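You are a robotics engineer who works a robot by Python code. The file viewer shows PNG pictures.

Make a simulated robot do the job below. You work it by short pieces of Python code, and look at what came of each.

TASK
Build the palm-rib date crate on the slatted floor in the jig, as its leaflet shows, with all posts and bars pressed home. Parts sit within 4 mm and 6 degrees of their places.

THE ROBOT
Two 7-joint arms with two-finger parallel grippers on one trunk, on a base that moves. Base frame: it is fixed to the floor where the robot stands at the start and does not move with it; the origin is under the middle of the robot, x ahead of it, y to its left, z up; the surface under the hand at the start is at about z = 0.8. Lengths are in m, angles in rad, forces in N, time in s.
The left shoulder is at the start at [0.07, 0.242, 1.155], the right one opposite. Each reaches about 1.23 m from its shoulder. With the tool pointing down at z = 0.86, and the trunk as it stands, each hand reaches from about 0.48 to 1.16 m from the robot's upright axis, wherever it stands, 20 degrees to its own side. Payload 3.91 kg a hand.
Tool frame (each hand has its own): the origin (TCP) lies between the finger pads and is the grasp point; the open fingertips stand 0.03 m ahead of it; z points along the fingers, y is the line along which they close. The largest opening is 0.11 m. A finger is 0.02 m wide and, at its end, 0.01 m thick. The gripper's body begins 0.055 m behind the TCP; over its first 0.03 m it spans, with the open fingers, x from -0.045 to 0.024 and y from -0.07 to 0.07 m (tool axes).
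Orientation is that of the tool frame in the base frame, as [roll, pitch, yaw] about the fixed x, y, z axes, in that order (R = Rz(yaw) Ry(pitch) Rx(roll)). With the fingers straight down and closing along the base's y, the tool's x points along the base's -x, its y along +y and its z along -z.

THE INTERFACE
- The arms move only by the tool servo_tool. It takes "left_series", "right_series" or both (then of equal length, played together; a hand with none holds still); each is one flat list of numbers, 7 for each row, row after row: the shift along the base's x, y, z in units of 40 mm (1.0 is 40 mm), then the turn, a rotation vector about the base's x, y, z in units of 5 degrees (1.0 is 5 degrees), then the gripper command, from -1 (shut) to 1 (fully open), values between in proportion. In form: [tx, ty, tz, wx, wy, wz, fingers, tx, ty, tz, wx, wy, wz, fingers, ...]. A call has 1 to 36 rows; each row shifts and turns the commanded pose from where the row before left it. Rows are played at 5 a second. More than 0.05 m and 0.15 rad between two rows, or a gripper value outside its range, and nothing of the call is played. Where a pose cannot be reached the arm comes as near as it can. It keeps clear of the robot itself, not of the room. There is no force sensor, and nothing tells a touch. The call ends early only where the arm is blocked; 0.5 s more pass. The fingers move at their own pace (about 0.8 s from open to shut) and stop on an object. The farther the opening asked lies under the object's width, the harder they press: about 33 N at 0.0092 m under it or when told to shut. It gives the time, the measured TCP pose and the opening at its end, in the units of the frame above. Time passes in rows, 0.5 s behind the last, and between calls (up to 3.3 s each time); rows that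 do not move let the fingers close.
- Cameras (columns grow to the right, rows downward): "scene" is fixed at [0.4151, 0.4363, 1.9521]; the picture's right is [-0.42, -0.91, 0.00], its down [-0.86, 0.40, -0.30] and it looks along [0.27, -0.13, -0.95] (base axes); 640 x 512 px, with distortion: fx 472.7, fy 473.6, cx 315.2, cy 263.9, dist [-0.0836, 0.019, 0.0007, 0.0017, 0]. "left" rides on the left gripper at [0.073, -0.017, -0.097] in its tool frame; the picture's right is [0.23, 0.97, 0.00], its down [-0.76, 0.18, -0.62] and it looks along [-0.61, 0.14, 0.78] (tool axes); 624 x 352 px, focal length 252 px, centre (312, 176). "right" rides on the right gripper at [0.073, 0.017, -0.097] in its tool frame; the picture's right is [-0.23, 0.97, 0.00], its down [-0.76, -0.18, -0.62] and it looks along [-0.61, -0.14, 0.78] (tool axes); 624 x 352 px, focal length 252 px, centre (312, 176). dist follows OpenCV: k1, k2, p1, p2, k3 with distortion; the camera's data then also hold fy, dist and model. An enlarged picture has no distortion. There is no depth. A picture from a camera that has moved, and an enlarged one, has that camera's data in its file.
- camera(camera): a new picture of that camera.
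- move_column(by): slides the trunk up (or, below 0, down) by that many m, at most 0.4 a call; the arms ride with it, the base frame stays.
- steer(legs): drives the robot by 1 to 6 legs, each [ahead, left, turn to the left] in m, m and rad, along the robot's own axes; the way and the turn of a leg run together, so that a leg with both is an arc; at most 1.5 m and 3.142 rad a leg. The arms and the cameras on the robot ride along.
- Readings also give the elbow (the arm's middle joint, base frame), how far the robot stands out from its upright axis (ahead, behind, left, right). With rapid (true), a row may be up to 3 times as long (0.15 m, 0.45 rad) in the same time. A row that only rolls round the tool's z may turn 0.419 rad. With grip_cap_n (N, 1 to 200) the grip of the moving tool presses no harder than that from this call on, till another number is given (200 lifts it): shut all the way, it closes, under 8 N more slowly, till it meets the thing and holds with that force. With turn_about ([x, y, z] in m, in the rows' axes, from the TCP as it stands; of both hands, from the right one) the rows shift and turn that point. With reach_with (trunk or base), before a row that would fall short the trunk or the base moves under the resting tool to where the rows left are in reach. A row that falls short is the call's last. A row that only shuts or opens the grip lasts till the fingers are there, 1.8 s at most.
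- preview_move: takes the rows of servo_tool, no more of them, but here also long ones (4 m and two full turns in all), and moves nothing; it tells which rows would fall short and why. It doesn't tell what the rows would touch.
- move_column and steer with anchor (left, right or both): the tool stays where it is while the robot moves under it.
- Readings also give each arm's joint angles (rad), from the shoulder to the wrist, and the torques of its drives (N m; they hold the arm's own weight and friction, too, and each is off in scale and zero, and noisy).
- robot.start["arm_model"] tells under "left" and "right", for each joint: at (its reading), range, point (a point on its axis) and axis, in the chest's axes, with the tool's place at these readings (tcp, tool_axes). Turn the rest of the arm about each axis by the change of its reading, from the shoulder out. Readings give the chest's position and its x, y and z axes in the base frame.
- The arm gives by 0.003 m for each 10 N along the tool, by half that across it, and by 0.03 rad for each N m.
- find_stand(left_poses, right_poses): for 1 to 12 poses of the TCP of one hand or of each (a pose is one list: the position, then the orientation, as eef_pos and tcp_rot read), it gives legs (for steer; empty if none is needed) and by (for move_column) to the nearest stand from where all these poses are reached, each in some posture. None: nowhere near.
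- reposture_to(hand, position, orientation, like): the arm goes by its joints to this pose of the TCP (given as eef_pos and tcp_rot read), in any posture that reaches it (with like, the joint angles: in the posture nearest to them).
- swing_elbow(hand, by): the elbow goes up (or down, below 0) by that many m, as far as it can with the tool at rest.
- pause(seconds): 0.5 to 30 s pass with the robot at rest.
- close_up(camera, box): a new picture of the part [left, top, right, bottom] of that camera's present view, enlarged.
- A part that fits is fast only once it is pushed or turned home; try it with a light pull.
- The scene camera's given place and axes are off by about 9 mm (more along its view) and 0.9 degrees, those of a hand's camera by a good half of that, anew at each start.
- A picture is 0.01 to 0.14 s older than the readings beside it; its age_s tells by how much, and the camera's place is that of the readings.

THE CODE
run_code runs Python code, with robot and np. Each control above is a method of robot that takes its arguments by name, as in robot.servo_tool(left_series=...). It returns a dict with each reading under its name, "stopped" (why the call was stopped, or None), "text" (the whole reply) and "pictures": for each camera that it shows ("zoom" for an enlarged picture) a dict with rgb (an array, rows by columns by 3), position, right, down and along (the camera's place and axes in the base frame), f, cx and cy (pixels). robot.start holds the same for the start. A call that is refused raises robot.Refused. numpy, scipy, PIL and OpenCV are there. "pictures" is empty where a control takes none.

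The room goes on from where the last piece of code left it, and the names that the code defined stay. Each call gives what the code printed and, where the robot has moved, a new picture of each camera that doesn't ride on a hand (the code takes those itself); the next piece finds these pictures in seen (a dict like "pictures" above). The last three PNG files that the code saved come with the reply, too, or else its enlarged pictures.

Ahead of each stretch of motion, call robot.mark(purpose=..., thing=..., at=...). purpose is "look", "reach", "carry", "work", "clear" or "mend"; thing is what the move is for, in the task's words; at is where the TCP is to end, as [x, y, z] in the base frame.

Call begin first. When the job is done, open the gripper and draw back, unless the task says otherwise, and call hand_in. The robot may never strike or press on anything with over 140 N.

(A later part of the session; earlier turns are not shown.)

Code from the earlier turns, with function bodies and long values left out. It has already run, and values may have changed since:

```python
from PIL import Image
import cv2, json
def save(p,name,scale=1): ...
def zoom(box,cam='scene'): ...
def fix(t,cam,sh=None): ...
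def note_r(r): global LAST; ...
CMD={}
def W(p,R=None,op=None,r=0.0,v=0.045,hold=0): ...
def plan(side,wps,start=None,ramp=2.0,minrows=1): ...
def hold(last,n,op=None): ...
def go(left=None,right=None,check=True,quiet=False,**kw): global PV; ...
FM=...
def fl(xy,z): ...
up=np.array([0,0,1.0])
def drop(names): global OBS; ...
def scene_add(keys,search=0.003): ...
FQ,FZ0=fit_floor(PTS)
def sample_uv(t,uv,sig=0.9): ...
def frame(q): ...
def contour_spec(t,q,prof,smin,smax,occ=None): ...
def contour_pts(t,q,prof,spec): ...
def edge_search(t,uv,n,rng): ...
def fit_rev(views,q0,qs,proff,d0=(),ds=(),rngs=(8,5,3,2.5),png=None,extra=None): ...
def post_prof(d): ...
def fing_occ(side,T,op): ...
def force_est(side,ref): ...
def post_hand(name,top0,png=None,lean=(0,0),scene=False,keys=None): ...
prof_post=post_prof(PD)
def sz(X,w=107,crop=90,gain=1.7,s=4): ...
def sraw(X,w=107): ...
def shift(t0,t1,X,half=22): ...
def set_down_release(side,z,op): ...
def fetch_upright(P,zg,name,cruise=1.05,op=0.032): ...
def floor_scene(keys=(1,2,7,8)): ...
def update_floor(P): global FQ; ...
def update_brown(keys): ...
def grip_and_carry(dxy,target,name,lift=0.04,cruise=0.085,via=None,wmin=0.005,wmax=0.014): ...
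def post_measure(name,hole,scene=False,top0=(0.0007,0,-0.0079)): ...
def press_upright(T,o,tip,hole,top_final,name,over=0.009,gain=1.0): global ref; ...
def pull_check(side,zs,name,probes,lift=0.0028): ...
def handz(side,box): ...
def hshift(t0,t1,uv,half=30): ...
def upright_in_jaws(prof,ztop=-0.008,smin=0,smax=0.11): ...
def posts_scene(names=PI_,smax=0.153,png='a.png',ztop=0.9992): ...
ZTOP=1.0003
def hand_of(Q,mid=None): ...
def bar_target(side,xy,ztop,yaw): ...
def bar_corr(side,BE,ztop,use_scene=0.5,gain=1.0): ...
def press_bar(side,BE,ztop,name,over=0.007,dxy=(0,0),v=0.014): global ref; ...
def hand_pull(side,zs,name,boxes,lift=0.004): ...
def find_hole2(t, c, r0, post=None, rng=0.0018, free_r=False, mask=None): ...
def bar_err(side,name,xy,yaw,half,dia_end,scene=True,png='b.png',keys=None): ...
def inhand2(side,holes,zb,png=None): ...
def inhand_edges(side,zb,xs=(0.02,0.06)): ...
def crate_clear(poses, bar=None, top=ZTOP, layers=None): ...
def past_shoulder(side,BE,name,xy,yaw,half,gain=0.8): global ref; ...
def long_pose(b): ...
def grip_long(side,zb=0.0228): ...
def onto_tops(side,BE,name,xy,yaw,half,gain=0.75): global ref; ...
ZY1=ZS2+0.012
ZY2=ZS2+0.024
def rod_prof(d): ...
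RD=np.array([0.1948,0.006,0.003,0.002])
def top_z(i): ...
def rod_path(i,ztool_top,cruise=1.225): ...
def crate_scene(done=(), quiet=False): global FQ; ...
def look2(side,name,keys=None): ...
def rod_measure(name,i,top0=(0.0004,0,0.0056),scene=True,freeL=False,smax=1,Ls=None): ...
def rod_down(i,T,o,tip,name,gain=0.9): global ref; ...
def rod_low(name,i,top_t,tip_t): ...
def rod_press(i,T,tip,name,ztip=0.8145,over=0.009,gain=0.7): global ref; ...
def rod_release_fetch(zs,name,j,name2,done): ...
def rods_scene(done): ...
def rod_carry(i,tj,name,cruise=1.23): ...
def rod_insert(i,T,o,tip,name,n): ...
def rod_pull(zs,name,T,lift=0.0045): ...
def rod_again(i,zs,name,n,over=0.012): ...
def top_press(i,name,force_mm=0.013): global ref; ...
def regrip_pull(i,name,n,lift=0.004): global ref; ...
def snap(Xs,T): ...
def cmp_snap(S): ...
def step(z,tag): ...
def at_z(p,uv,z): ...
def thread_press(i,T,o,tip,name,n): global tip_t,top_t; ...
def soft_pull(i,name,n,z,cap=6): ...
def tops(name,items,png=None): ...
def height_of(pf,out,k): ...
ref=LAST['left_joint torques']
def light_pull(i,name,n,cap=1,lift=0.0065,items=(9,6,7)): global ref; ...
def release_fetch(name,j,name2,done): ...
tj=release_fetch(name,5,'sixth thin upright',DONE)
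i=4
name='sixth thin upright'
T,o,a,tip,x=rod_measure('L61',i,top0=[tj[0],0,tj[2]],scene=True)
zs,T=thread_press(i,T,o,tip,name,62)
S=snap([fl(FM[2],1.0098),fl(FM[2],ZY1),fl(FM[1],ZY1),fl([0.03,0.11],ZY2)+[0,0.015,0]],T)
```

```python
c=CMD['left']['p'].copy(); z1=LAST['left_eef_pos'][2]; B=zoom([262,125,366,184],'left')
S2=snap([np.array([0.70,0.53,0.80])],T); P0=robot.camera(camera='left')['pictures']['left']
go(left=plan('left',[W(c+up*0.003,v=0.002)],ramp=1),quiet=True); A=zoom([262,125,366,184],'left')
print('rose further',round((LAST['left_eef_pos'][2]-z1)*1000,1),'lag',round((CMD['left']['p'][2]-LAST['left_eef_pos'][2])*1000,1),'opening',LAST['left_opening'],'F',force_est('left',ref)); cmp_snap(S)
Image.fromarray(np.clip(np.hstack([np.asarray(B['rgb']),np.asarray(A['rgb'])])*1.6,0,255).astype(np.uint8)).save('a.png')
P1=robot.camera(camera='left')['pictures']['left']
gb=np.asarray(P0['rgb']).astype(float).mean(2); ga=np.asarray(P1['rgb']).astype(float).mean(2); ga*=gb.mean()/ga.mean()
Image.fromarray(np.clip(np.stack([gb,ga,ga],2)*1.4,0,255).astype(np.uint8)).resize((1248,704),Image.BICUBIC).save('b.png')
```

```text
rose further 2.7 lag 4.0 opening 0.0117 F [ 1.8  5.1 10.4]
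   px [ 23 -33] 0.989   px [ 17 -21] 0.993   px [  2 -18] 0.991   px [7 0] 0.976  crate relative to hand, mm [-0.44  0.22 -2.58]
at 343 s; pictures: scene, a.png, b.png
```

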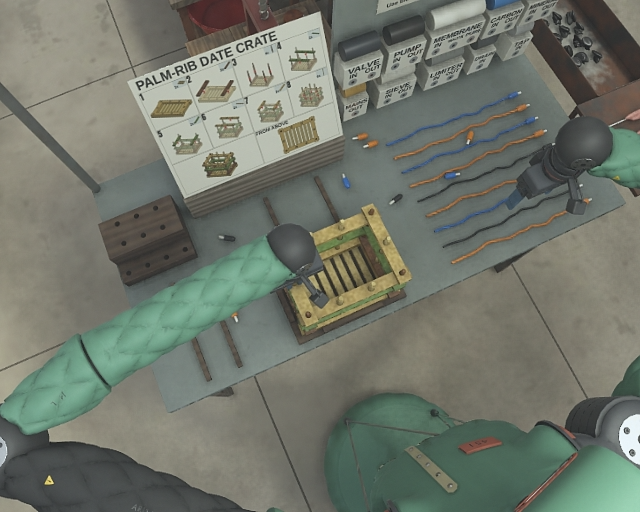

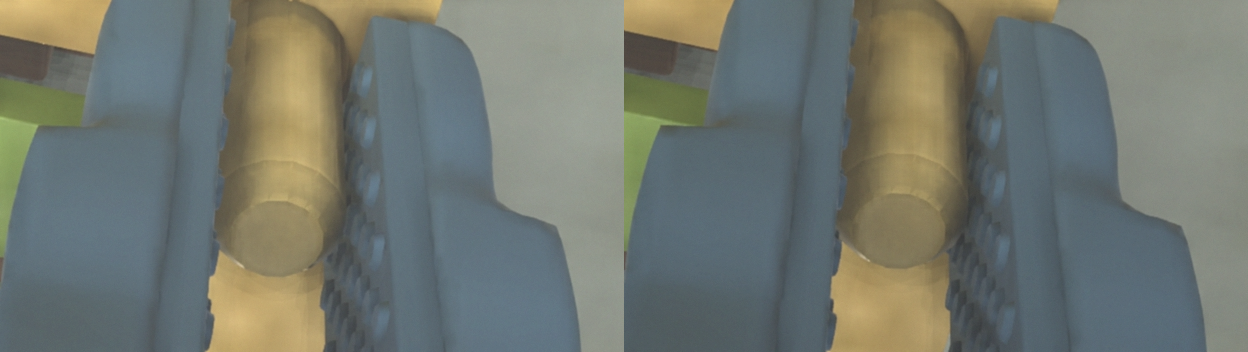

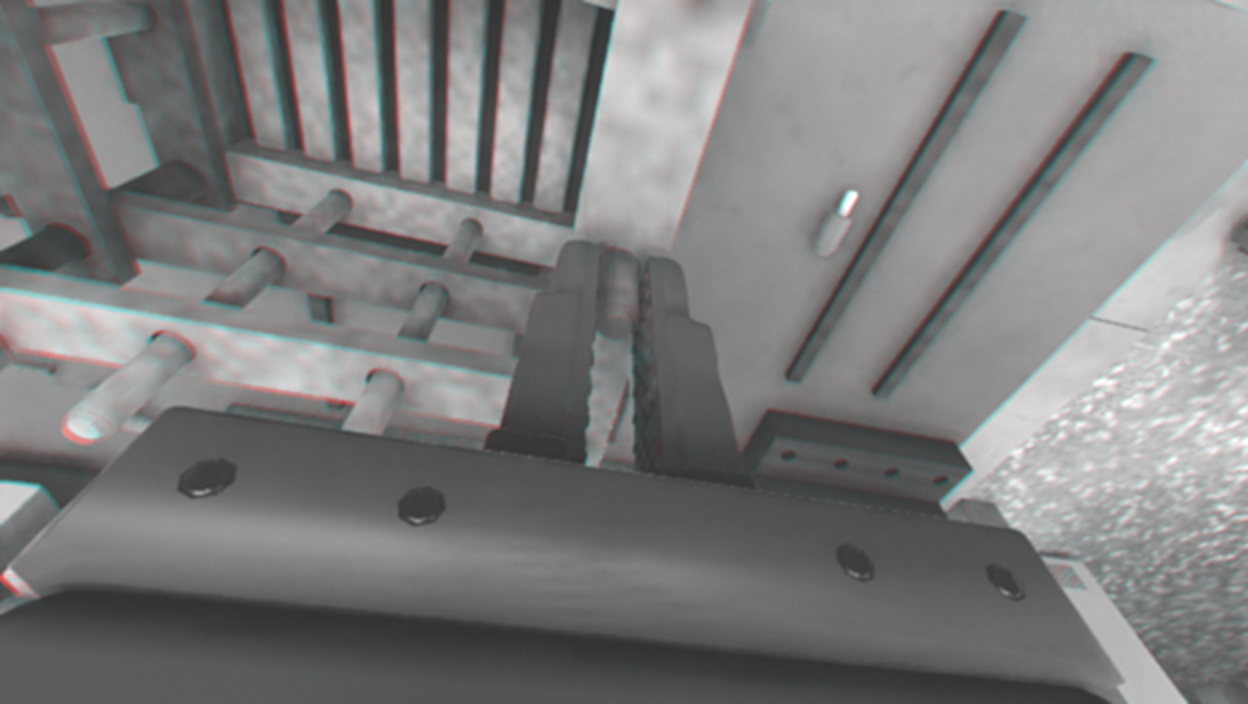

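```python
c=CMD['left']['p'].copy()
robot.mark(purpose='work',thing=name+': set the crate down after the pull',at=[float(c[0]),float(c[1]),1.0145])
pl=plan('left',[W([c[0],c[1],1.0135],v=0.003)],ramp=1)
go(left=pl+hold(pl[-1],1)+hold(pl[-1],1,0.032),quiet=True); print(LAST['left_eef_pos'],LAST['left_opening']); assert LAST['left_opening']>0.026
end=np.array([0.62,0.60,1.11])
robot.mark(purpose='clear',thing='date crate',at=[float(x) for x in end])
go(left=plan('left',[W([c[0],c[1],1.10],r=0.04,v=0.03),W(end,op=0.08,v=0.04)]),grip_cap_n=200)
DONE=[1,2,4,5,7,8]; crate_scene(DONE); rods_scene(DONE)
save(sraw(fl([0,0],0.92),w=170),'a.png',2)
save(robot.camera(camera='left')['pictures']['left'],'b.png',2)
save(robot.camera(camera='right')['pictures']['right'],'c.png',2)
```

```text
[0.65, 0.3752, 1.0134] 0.0318
left [0.6215 0.5973 1.1092] err mm [ 1.5 -2.7 -0.8] mrad [0.6 4.  6.6] open 0.08 q [ 2.04  1.26 -1.77  2.27  1.84 -1.67  1.01]
right [ 0.5995 -0.1379  1.0874] err mm [-0.5  2.1 -2.6] mrad [ 0.6  3.  -2.7] open 0.0803 q [ 1.55  1.37 -1.26  2.31 -1.38  1.78 -2.17]
t 348.4 stopped None
posts seen [0, 3, 6, 9] [[-0.1, -0.7], [0.1, -0.9], [-0.0, -0.8], [0.0, -0.8]]
floor [ 0.6512  0.2654 -0.0031] res 0.00012 z 1.0003
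upright 1 apparent offset [0.3  0.01] as height 1.0103 across 0.13 0.09
upright 2 apparent offset [ 0.07 -0.11] as height 1.0098 across -0.06 0.18
upright 4 apparent offset [-0.09  0.12] as height 1.0091 across 0.1 0.38
upright 5 apparent offset [0.08 0.06] as height 1.0095 across 0.1 0.1
upright 7 apparent offset [ 0.18 -0.08] as height 1.0104 across 0.06 0.06
upright 8 apparent offset [ 0.31 -0.23] as height 1.0108 across 0.11 0.05
at 348 s; pictures: scene, a.png, b.png, c.png
```

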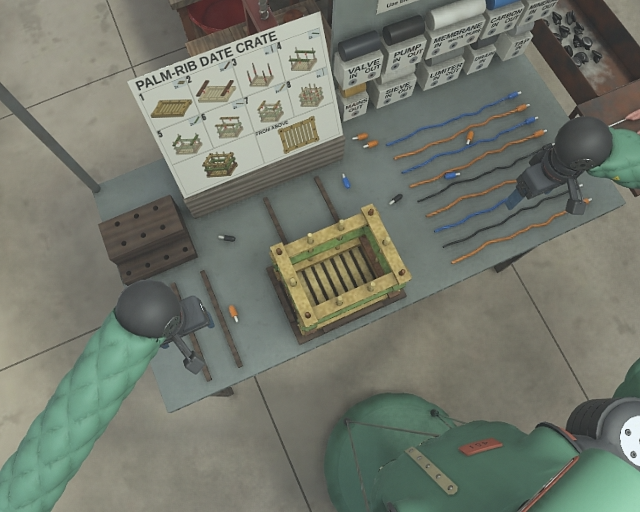

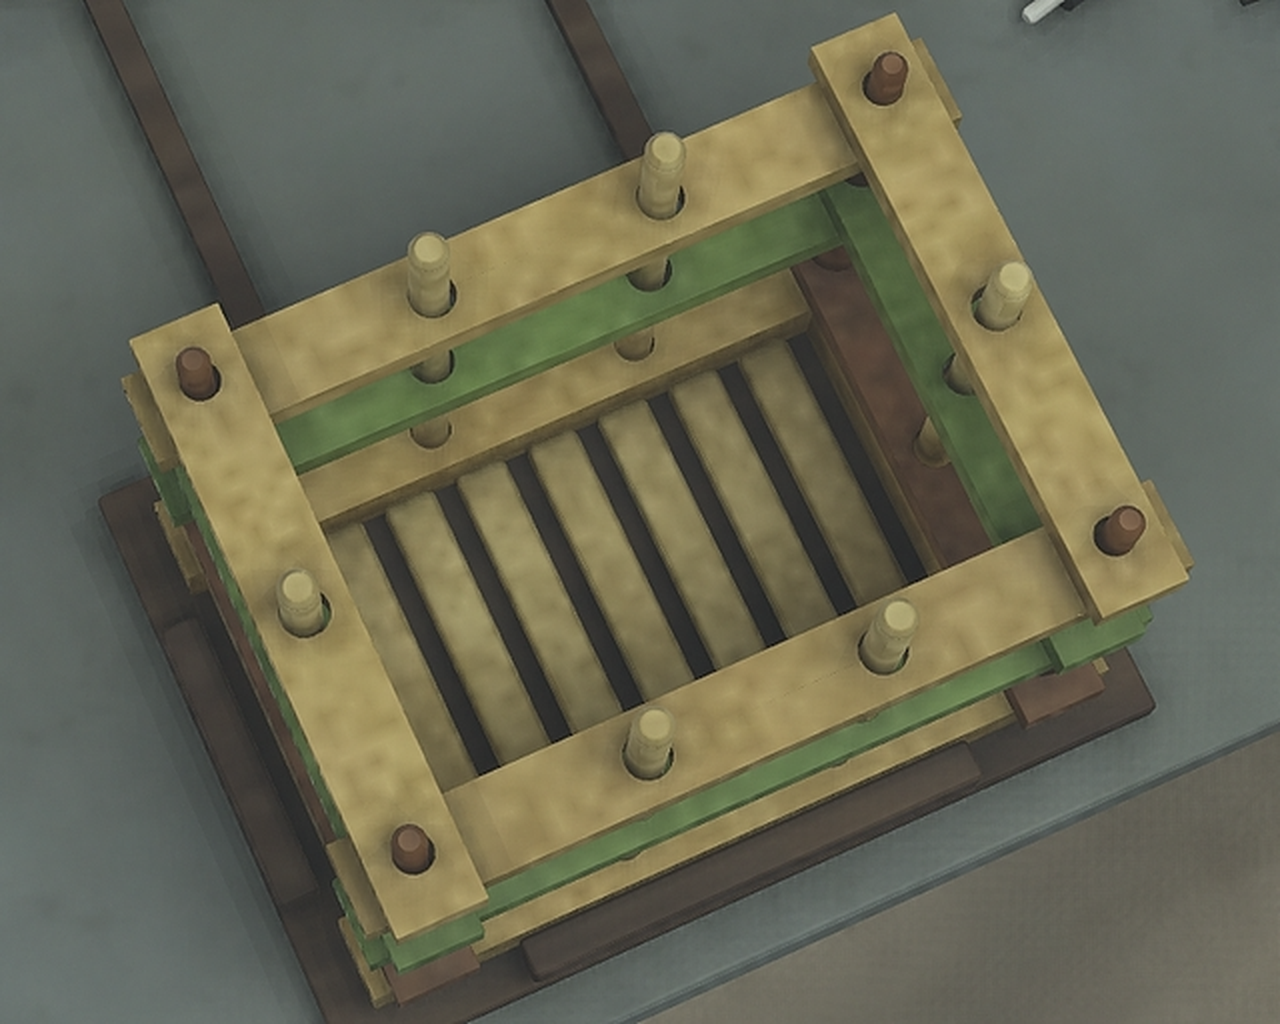

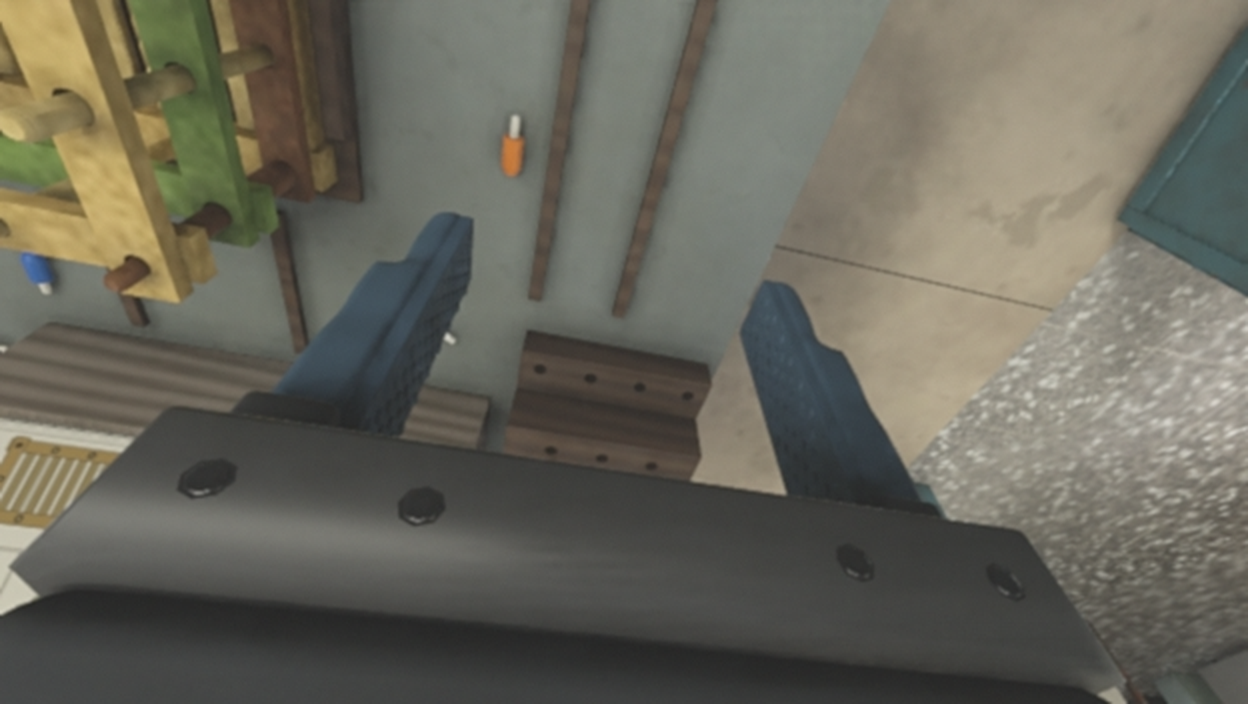

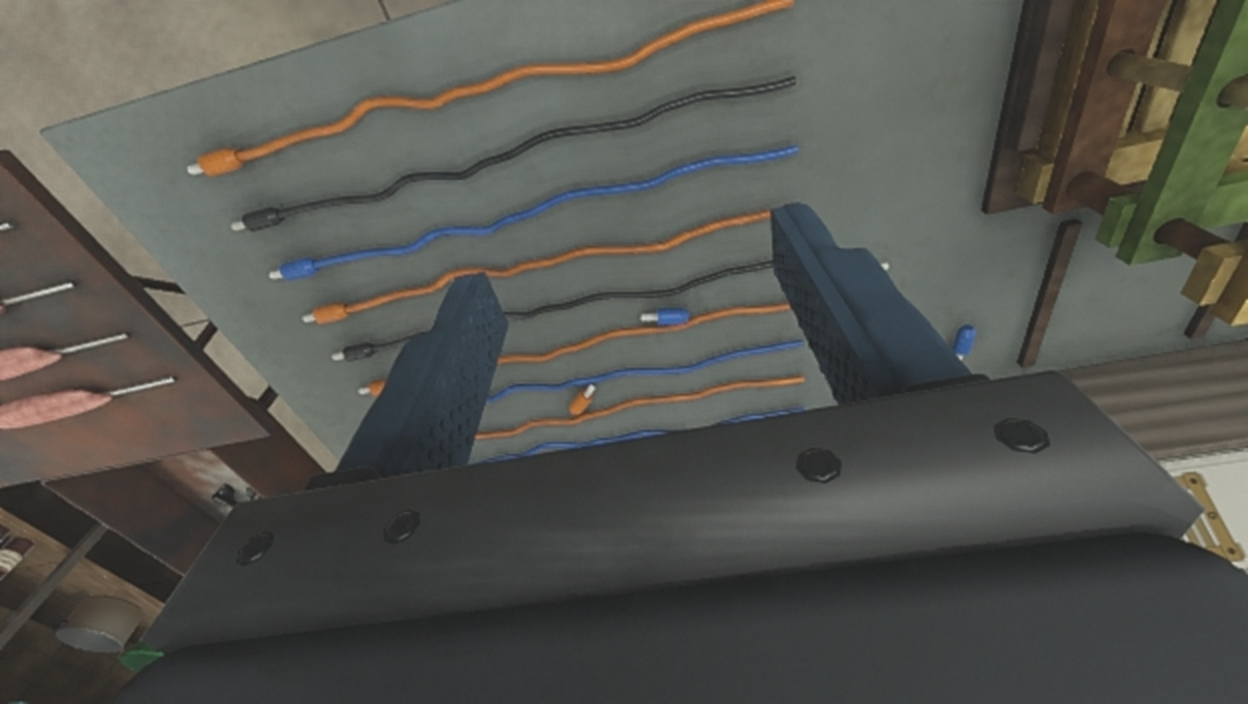

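```python
for k in (0,3,6,9,1,2,4,5,7,8):
    post=k in(0,3,6,9); X=fl(FM[k],ZTOP if post else 1.0101); ds=[]
    for rep in range(5):
        t=fix(sraw(X+np.r_[np.random.randn(2)*0.004,0]),'scene')
        x,sd,e=fit_rev([(t,0,0.012 if post else 0.022,None)],np.r_[X,0,0],[0.003,0.003,0.00002,0.0005,0.0005],(lambda d:prof_post) if post else (lambda d:rod_prof(RD)),rngs=(6,4,3,2))
        ds.append((x[:3]-X)[:2]*1000)
    print('post' if post else 'rod ',k,np.median(ds,0).round(2),np.std(ds,0).round(2))
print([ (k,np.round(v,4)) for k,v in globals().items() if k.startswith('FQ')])
s0=np.asarray(robot.start['pictures']['scene']['rgb']); s1=np.asarray(robot.camera(camera='scene')['pictures']['scene']['rgb'])
Image.fromarray(np.hstack([s0,s1])).resize((1920,768),Image.BICUBIC).save('a.png')
save(zoom([140,70,350,200]),'b.png',2)
```

```text
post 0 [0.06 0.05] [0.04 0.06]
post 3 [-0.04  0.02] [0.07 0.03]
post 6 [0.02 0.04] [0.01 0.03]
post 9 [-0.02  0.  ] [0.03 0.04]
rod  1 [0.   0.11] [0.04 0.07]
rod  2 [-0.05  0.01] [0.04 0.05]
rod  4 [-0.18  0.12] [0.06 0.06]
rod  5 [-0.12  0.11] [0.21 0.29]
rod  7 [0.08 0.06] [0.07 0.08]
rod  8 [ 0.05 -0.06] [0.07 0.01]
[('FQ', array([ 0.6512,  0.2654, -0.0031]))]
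at 348 s; pictures: a.png, b.png
```

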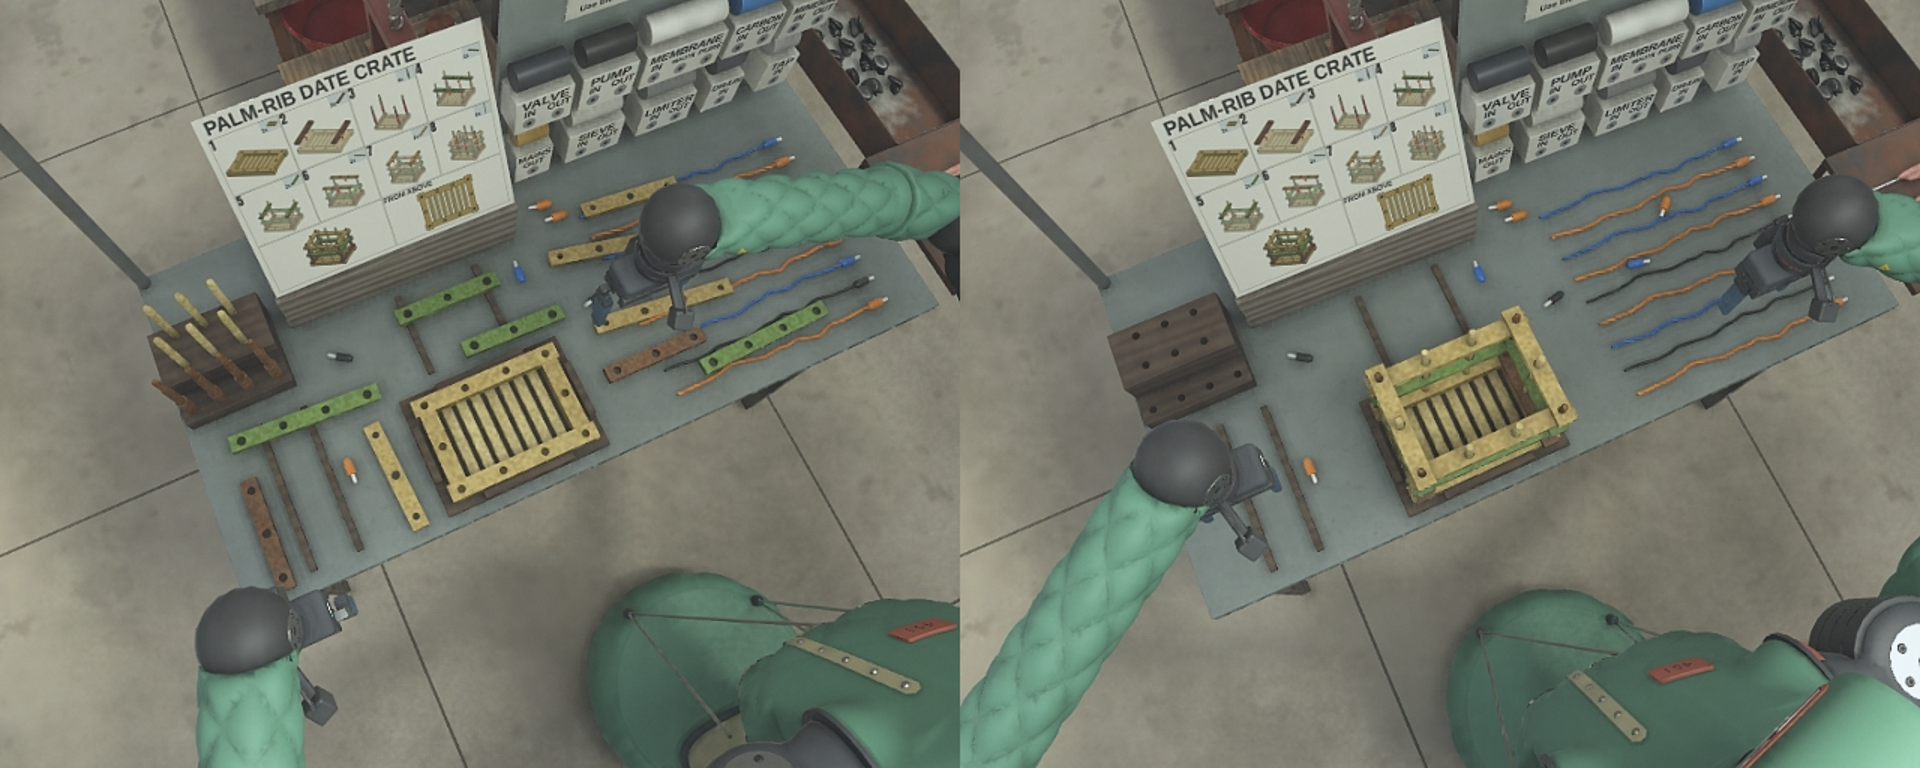

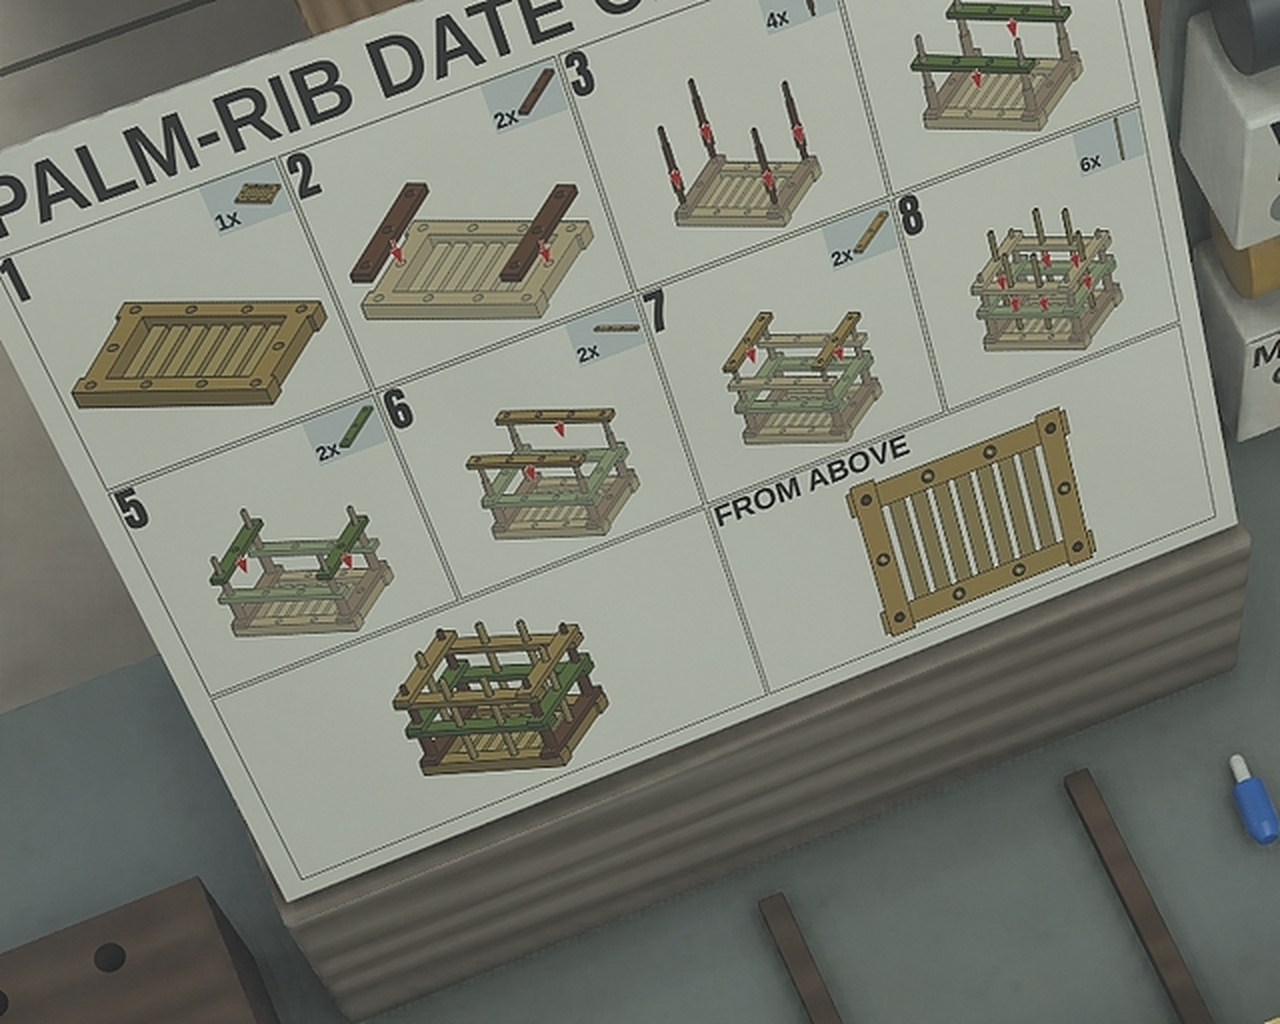

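```python
p0=fix(robot.start['pictures']['scene'],'scene'); img=np.asarray(robot.start['pictures']['scene']['rgb']).astype(np.float32).mean(2)
K=np.array([[472.7,0,315.2],[0,473.6,263.9],[0,0,1]]); Dk=np.array([-0.0836,0.019,0.0007,0.0017,0])
Rc=np.array([p0['right'],p0['down'],p0['along']]); ds=[]
def pr(X): return cv2.projectPoints(((np.atleast_2d(X)-p0['position'])@Rc.T).astype(float),np.zeros(3),np.zeros(3),K,Dk)[0][:,0]
from scipy.ndimage import map_coordinates
ang=np.linspace(0,2*np.pi,16,endpoint=False); ring=np.c_[np.cos(ang),np.sin(ang),0*ang]
def dark(d):
    s=0
    for k in range(10):
        X=fl(FM[k],FZ0)+np.r_[d,0]
        for r,w in((0.003,1),(0.005,1),(0.0085,-1),(0.0105,-1)):
            uv=pr(X+ring*r); s+=w*map_coordinates(img,[uv[:,1],uv[:,0]],order=1).mean()
    return s
G=[(dark(np.array([a,b])*0.001),a,b) for a in np.arange(-6,6.1,0.5) for b in np.arange(-6,6.1,0.5)]
print('start floor minus present floor, mm',min(G)[1:])
for side in('left','right'):
    print(side,LAST[side+'_eef_pos'],LAST[side+'_opening'])
save(zoom([0,0,200,160],'left'),'a.png',2); save(zoom([470,0,624,170],'right'),'b.png',2)
```

```text
start floor minus present floor, mm (np.float64(2.5), np.float64(0.5))
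left [0.6215, 0.5973, 1.1092] 0.08
right [0.5995, -0.1379, 1.0874] 0.0803
at 348 s; pictures: a.png, b.png
```

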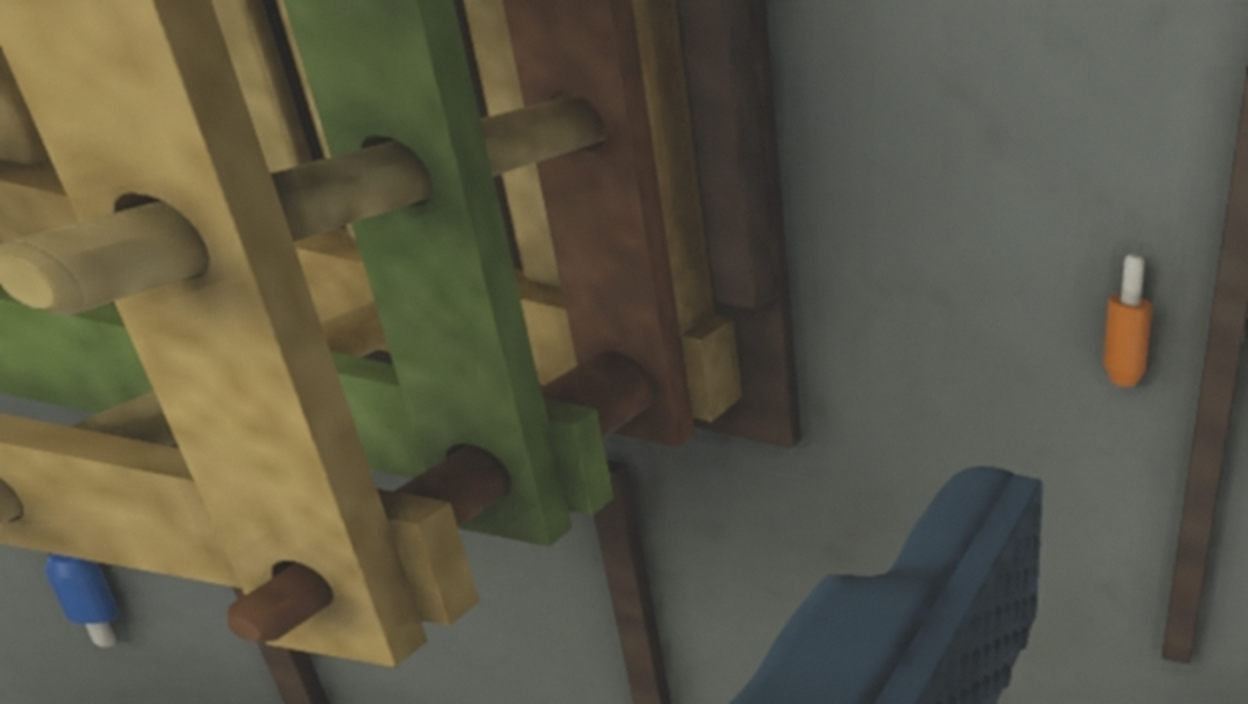

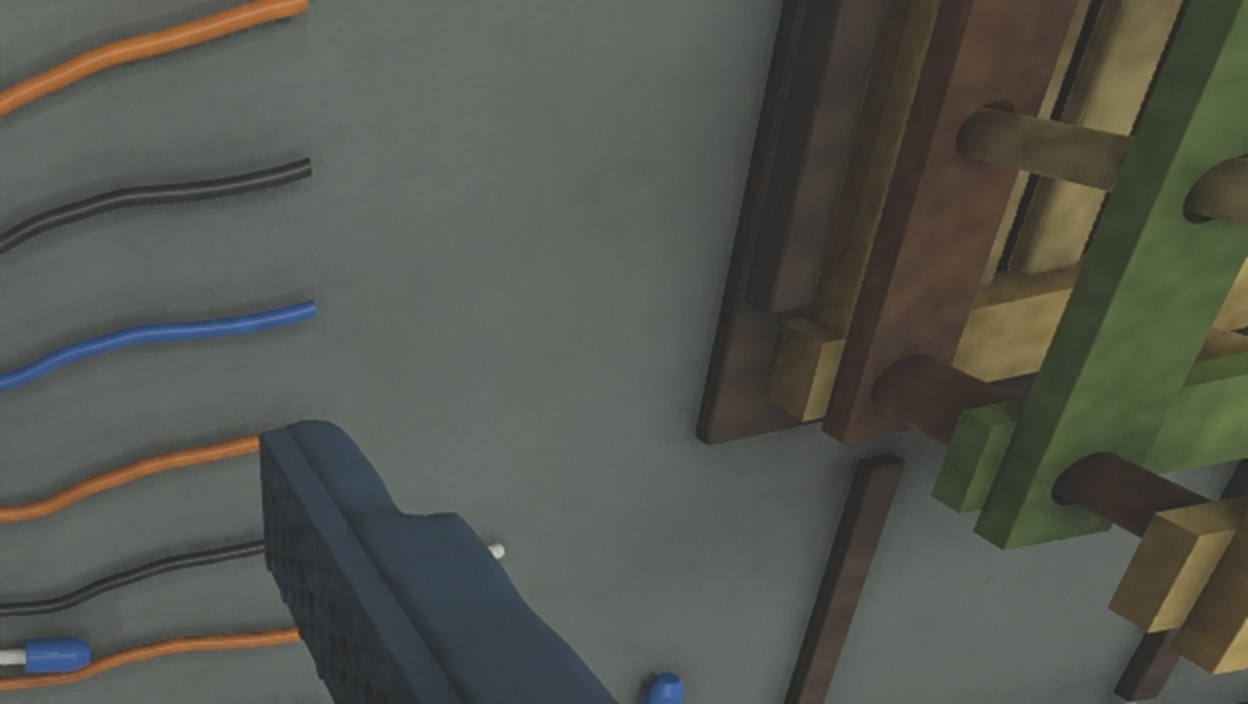

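Request:
hand_in()

```text
Handed in.
```

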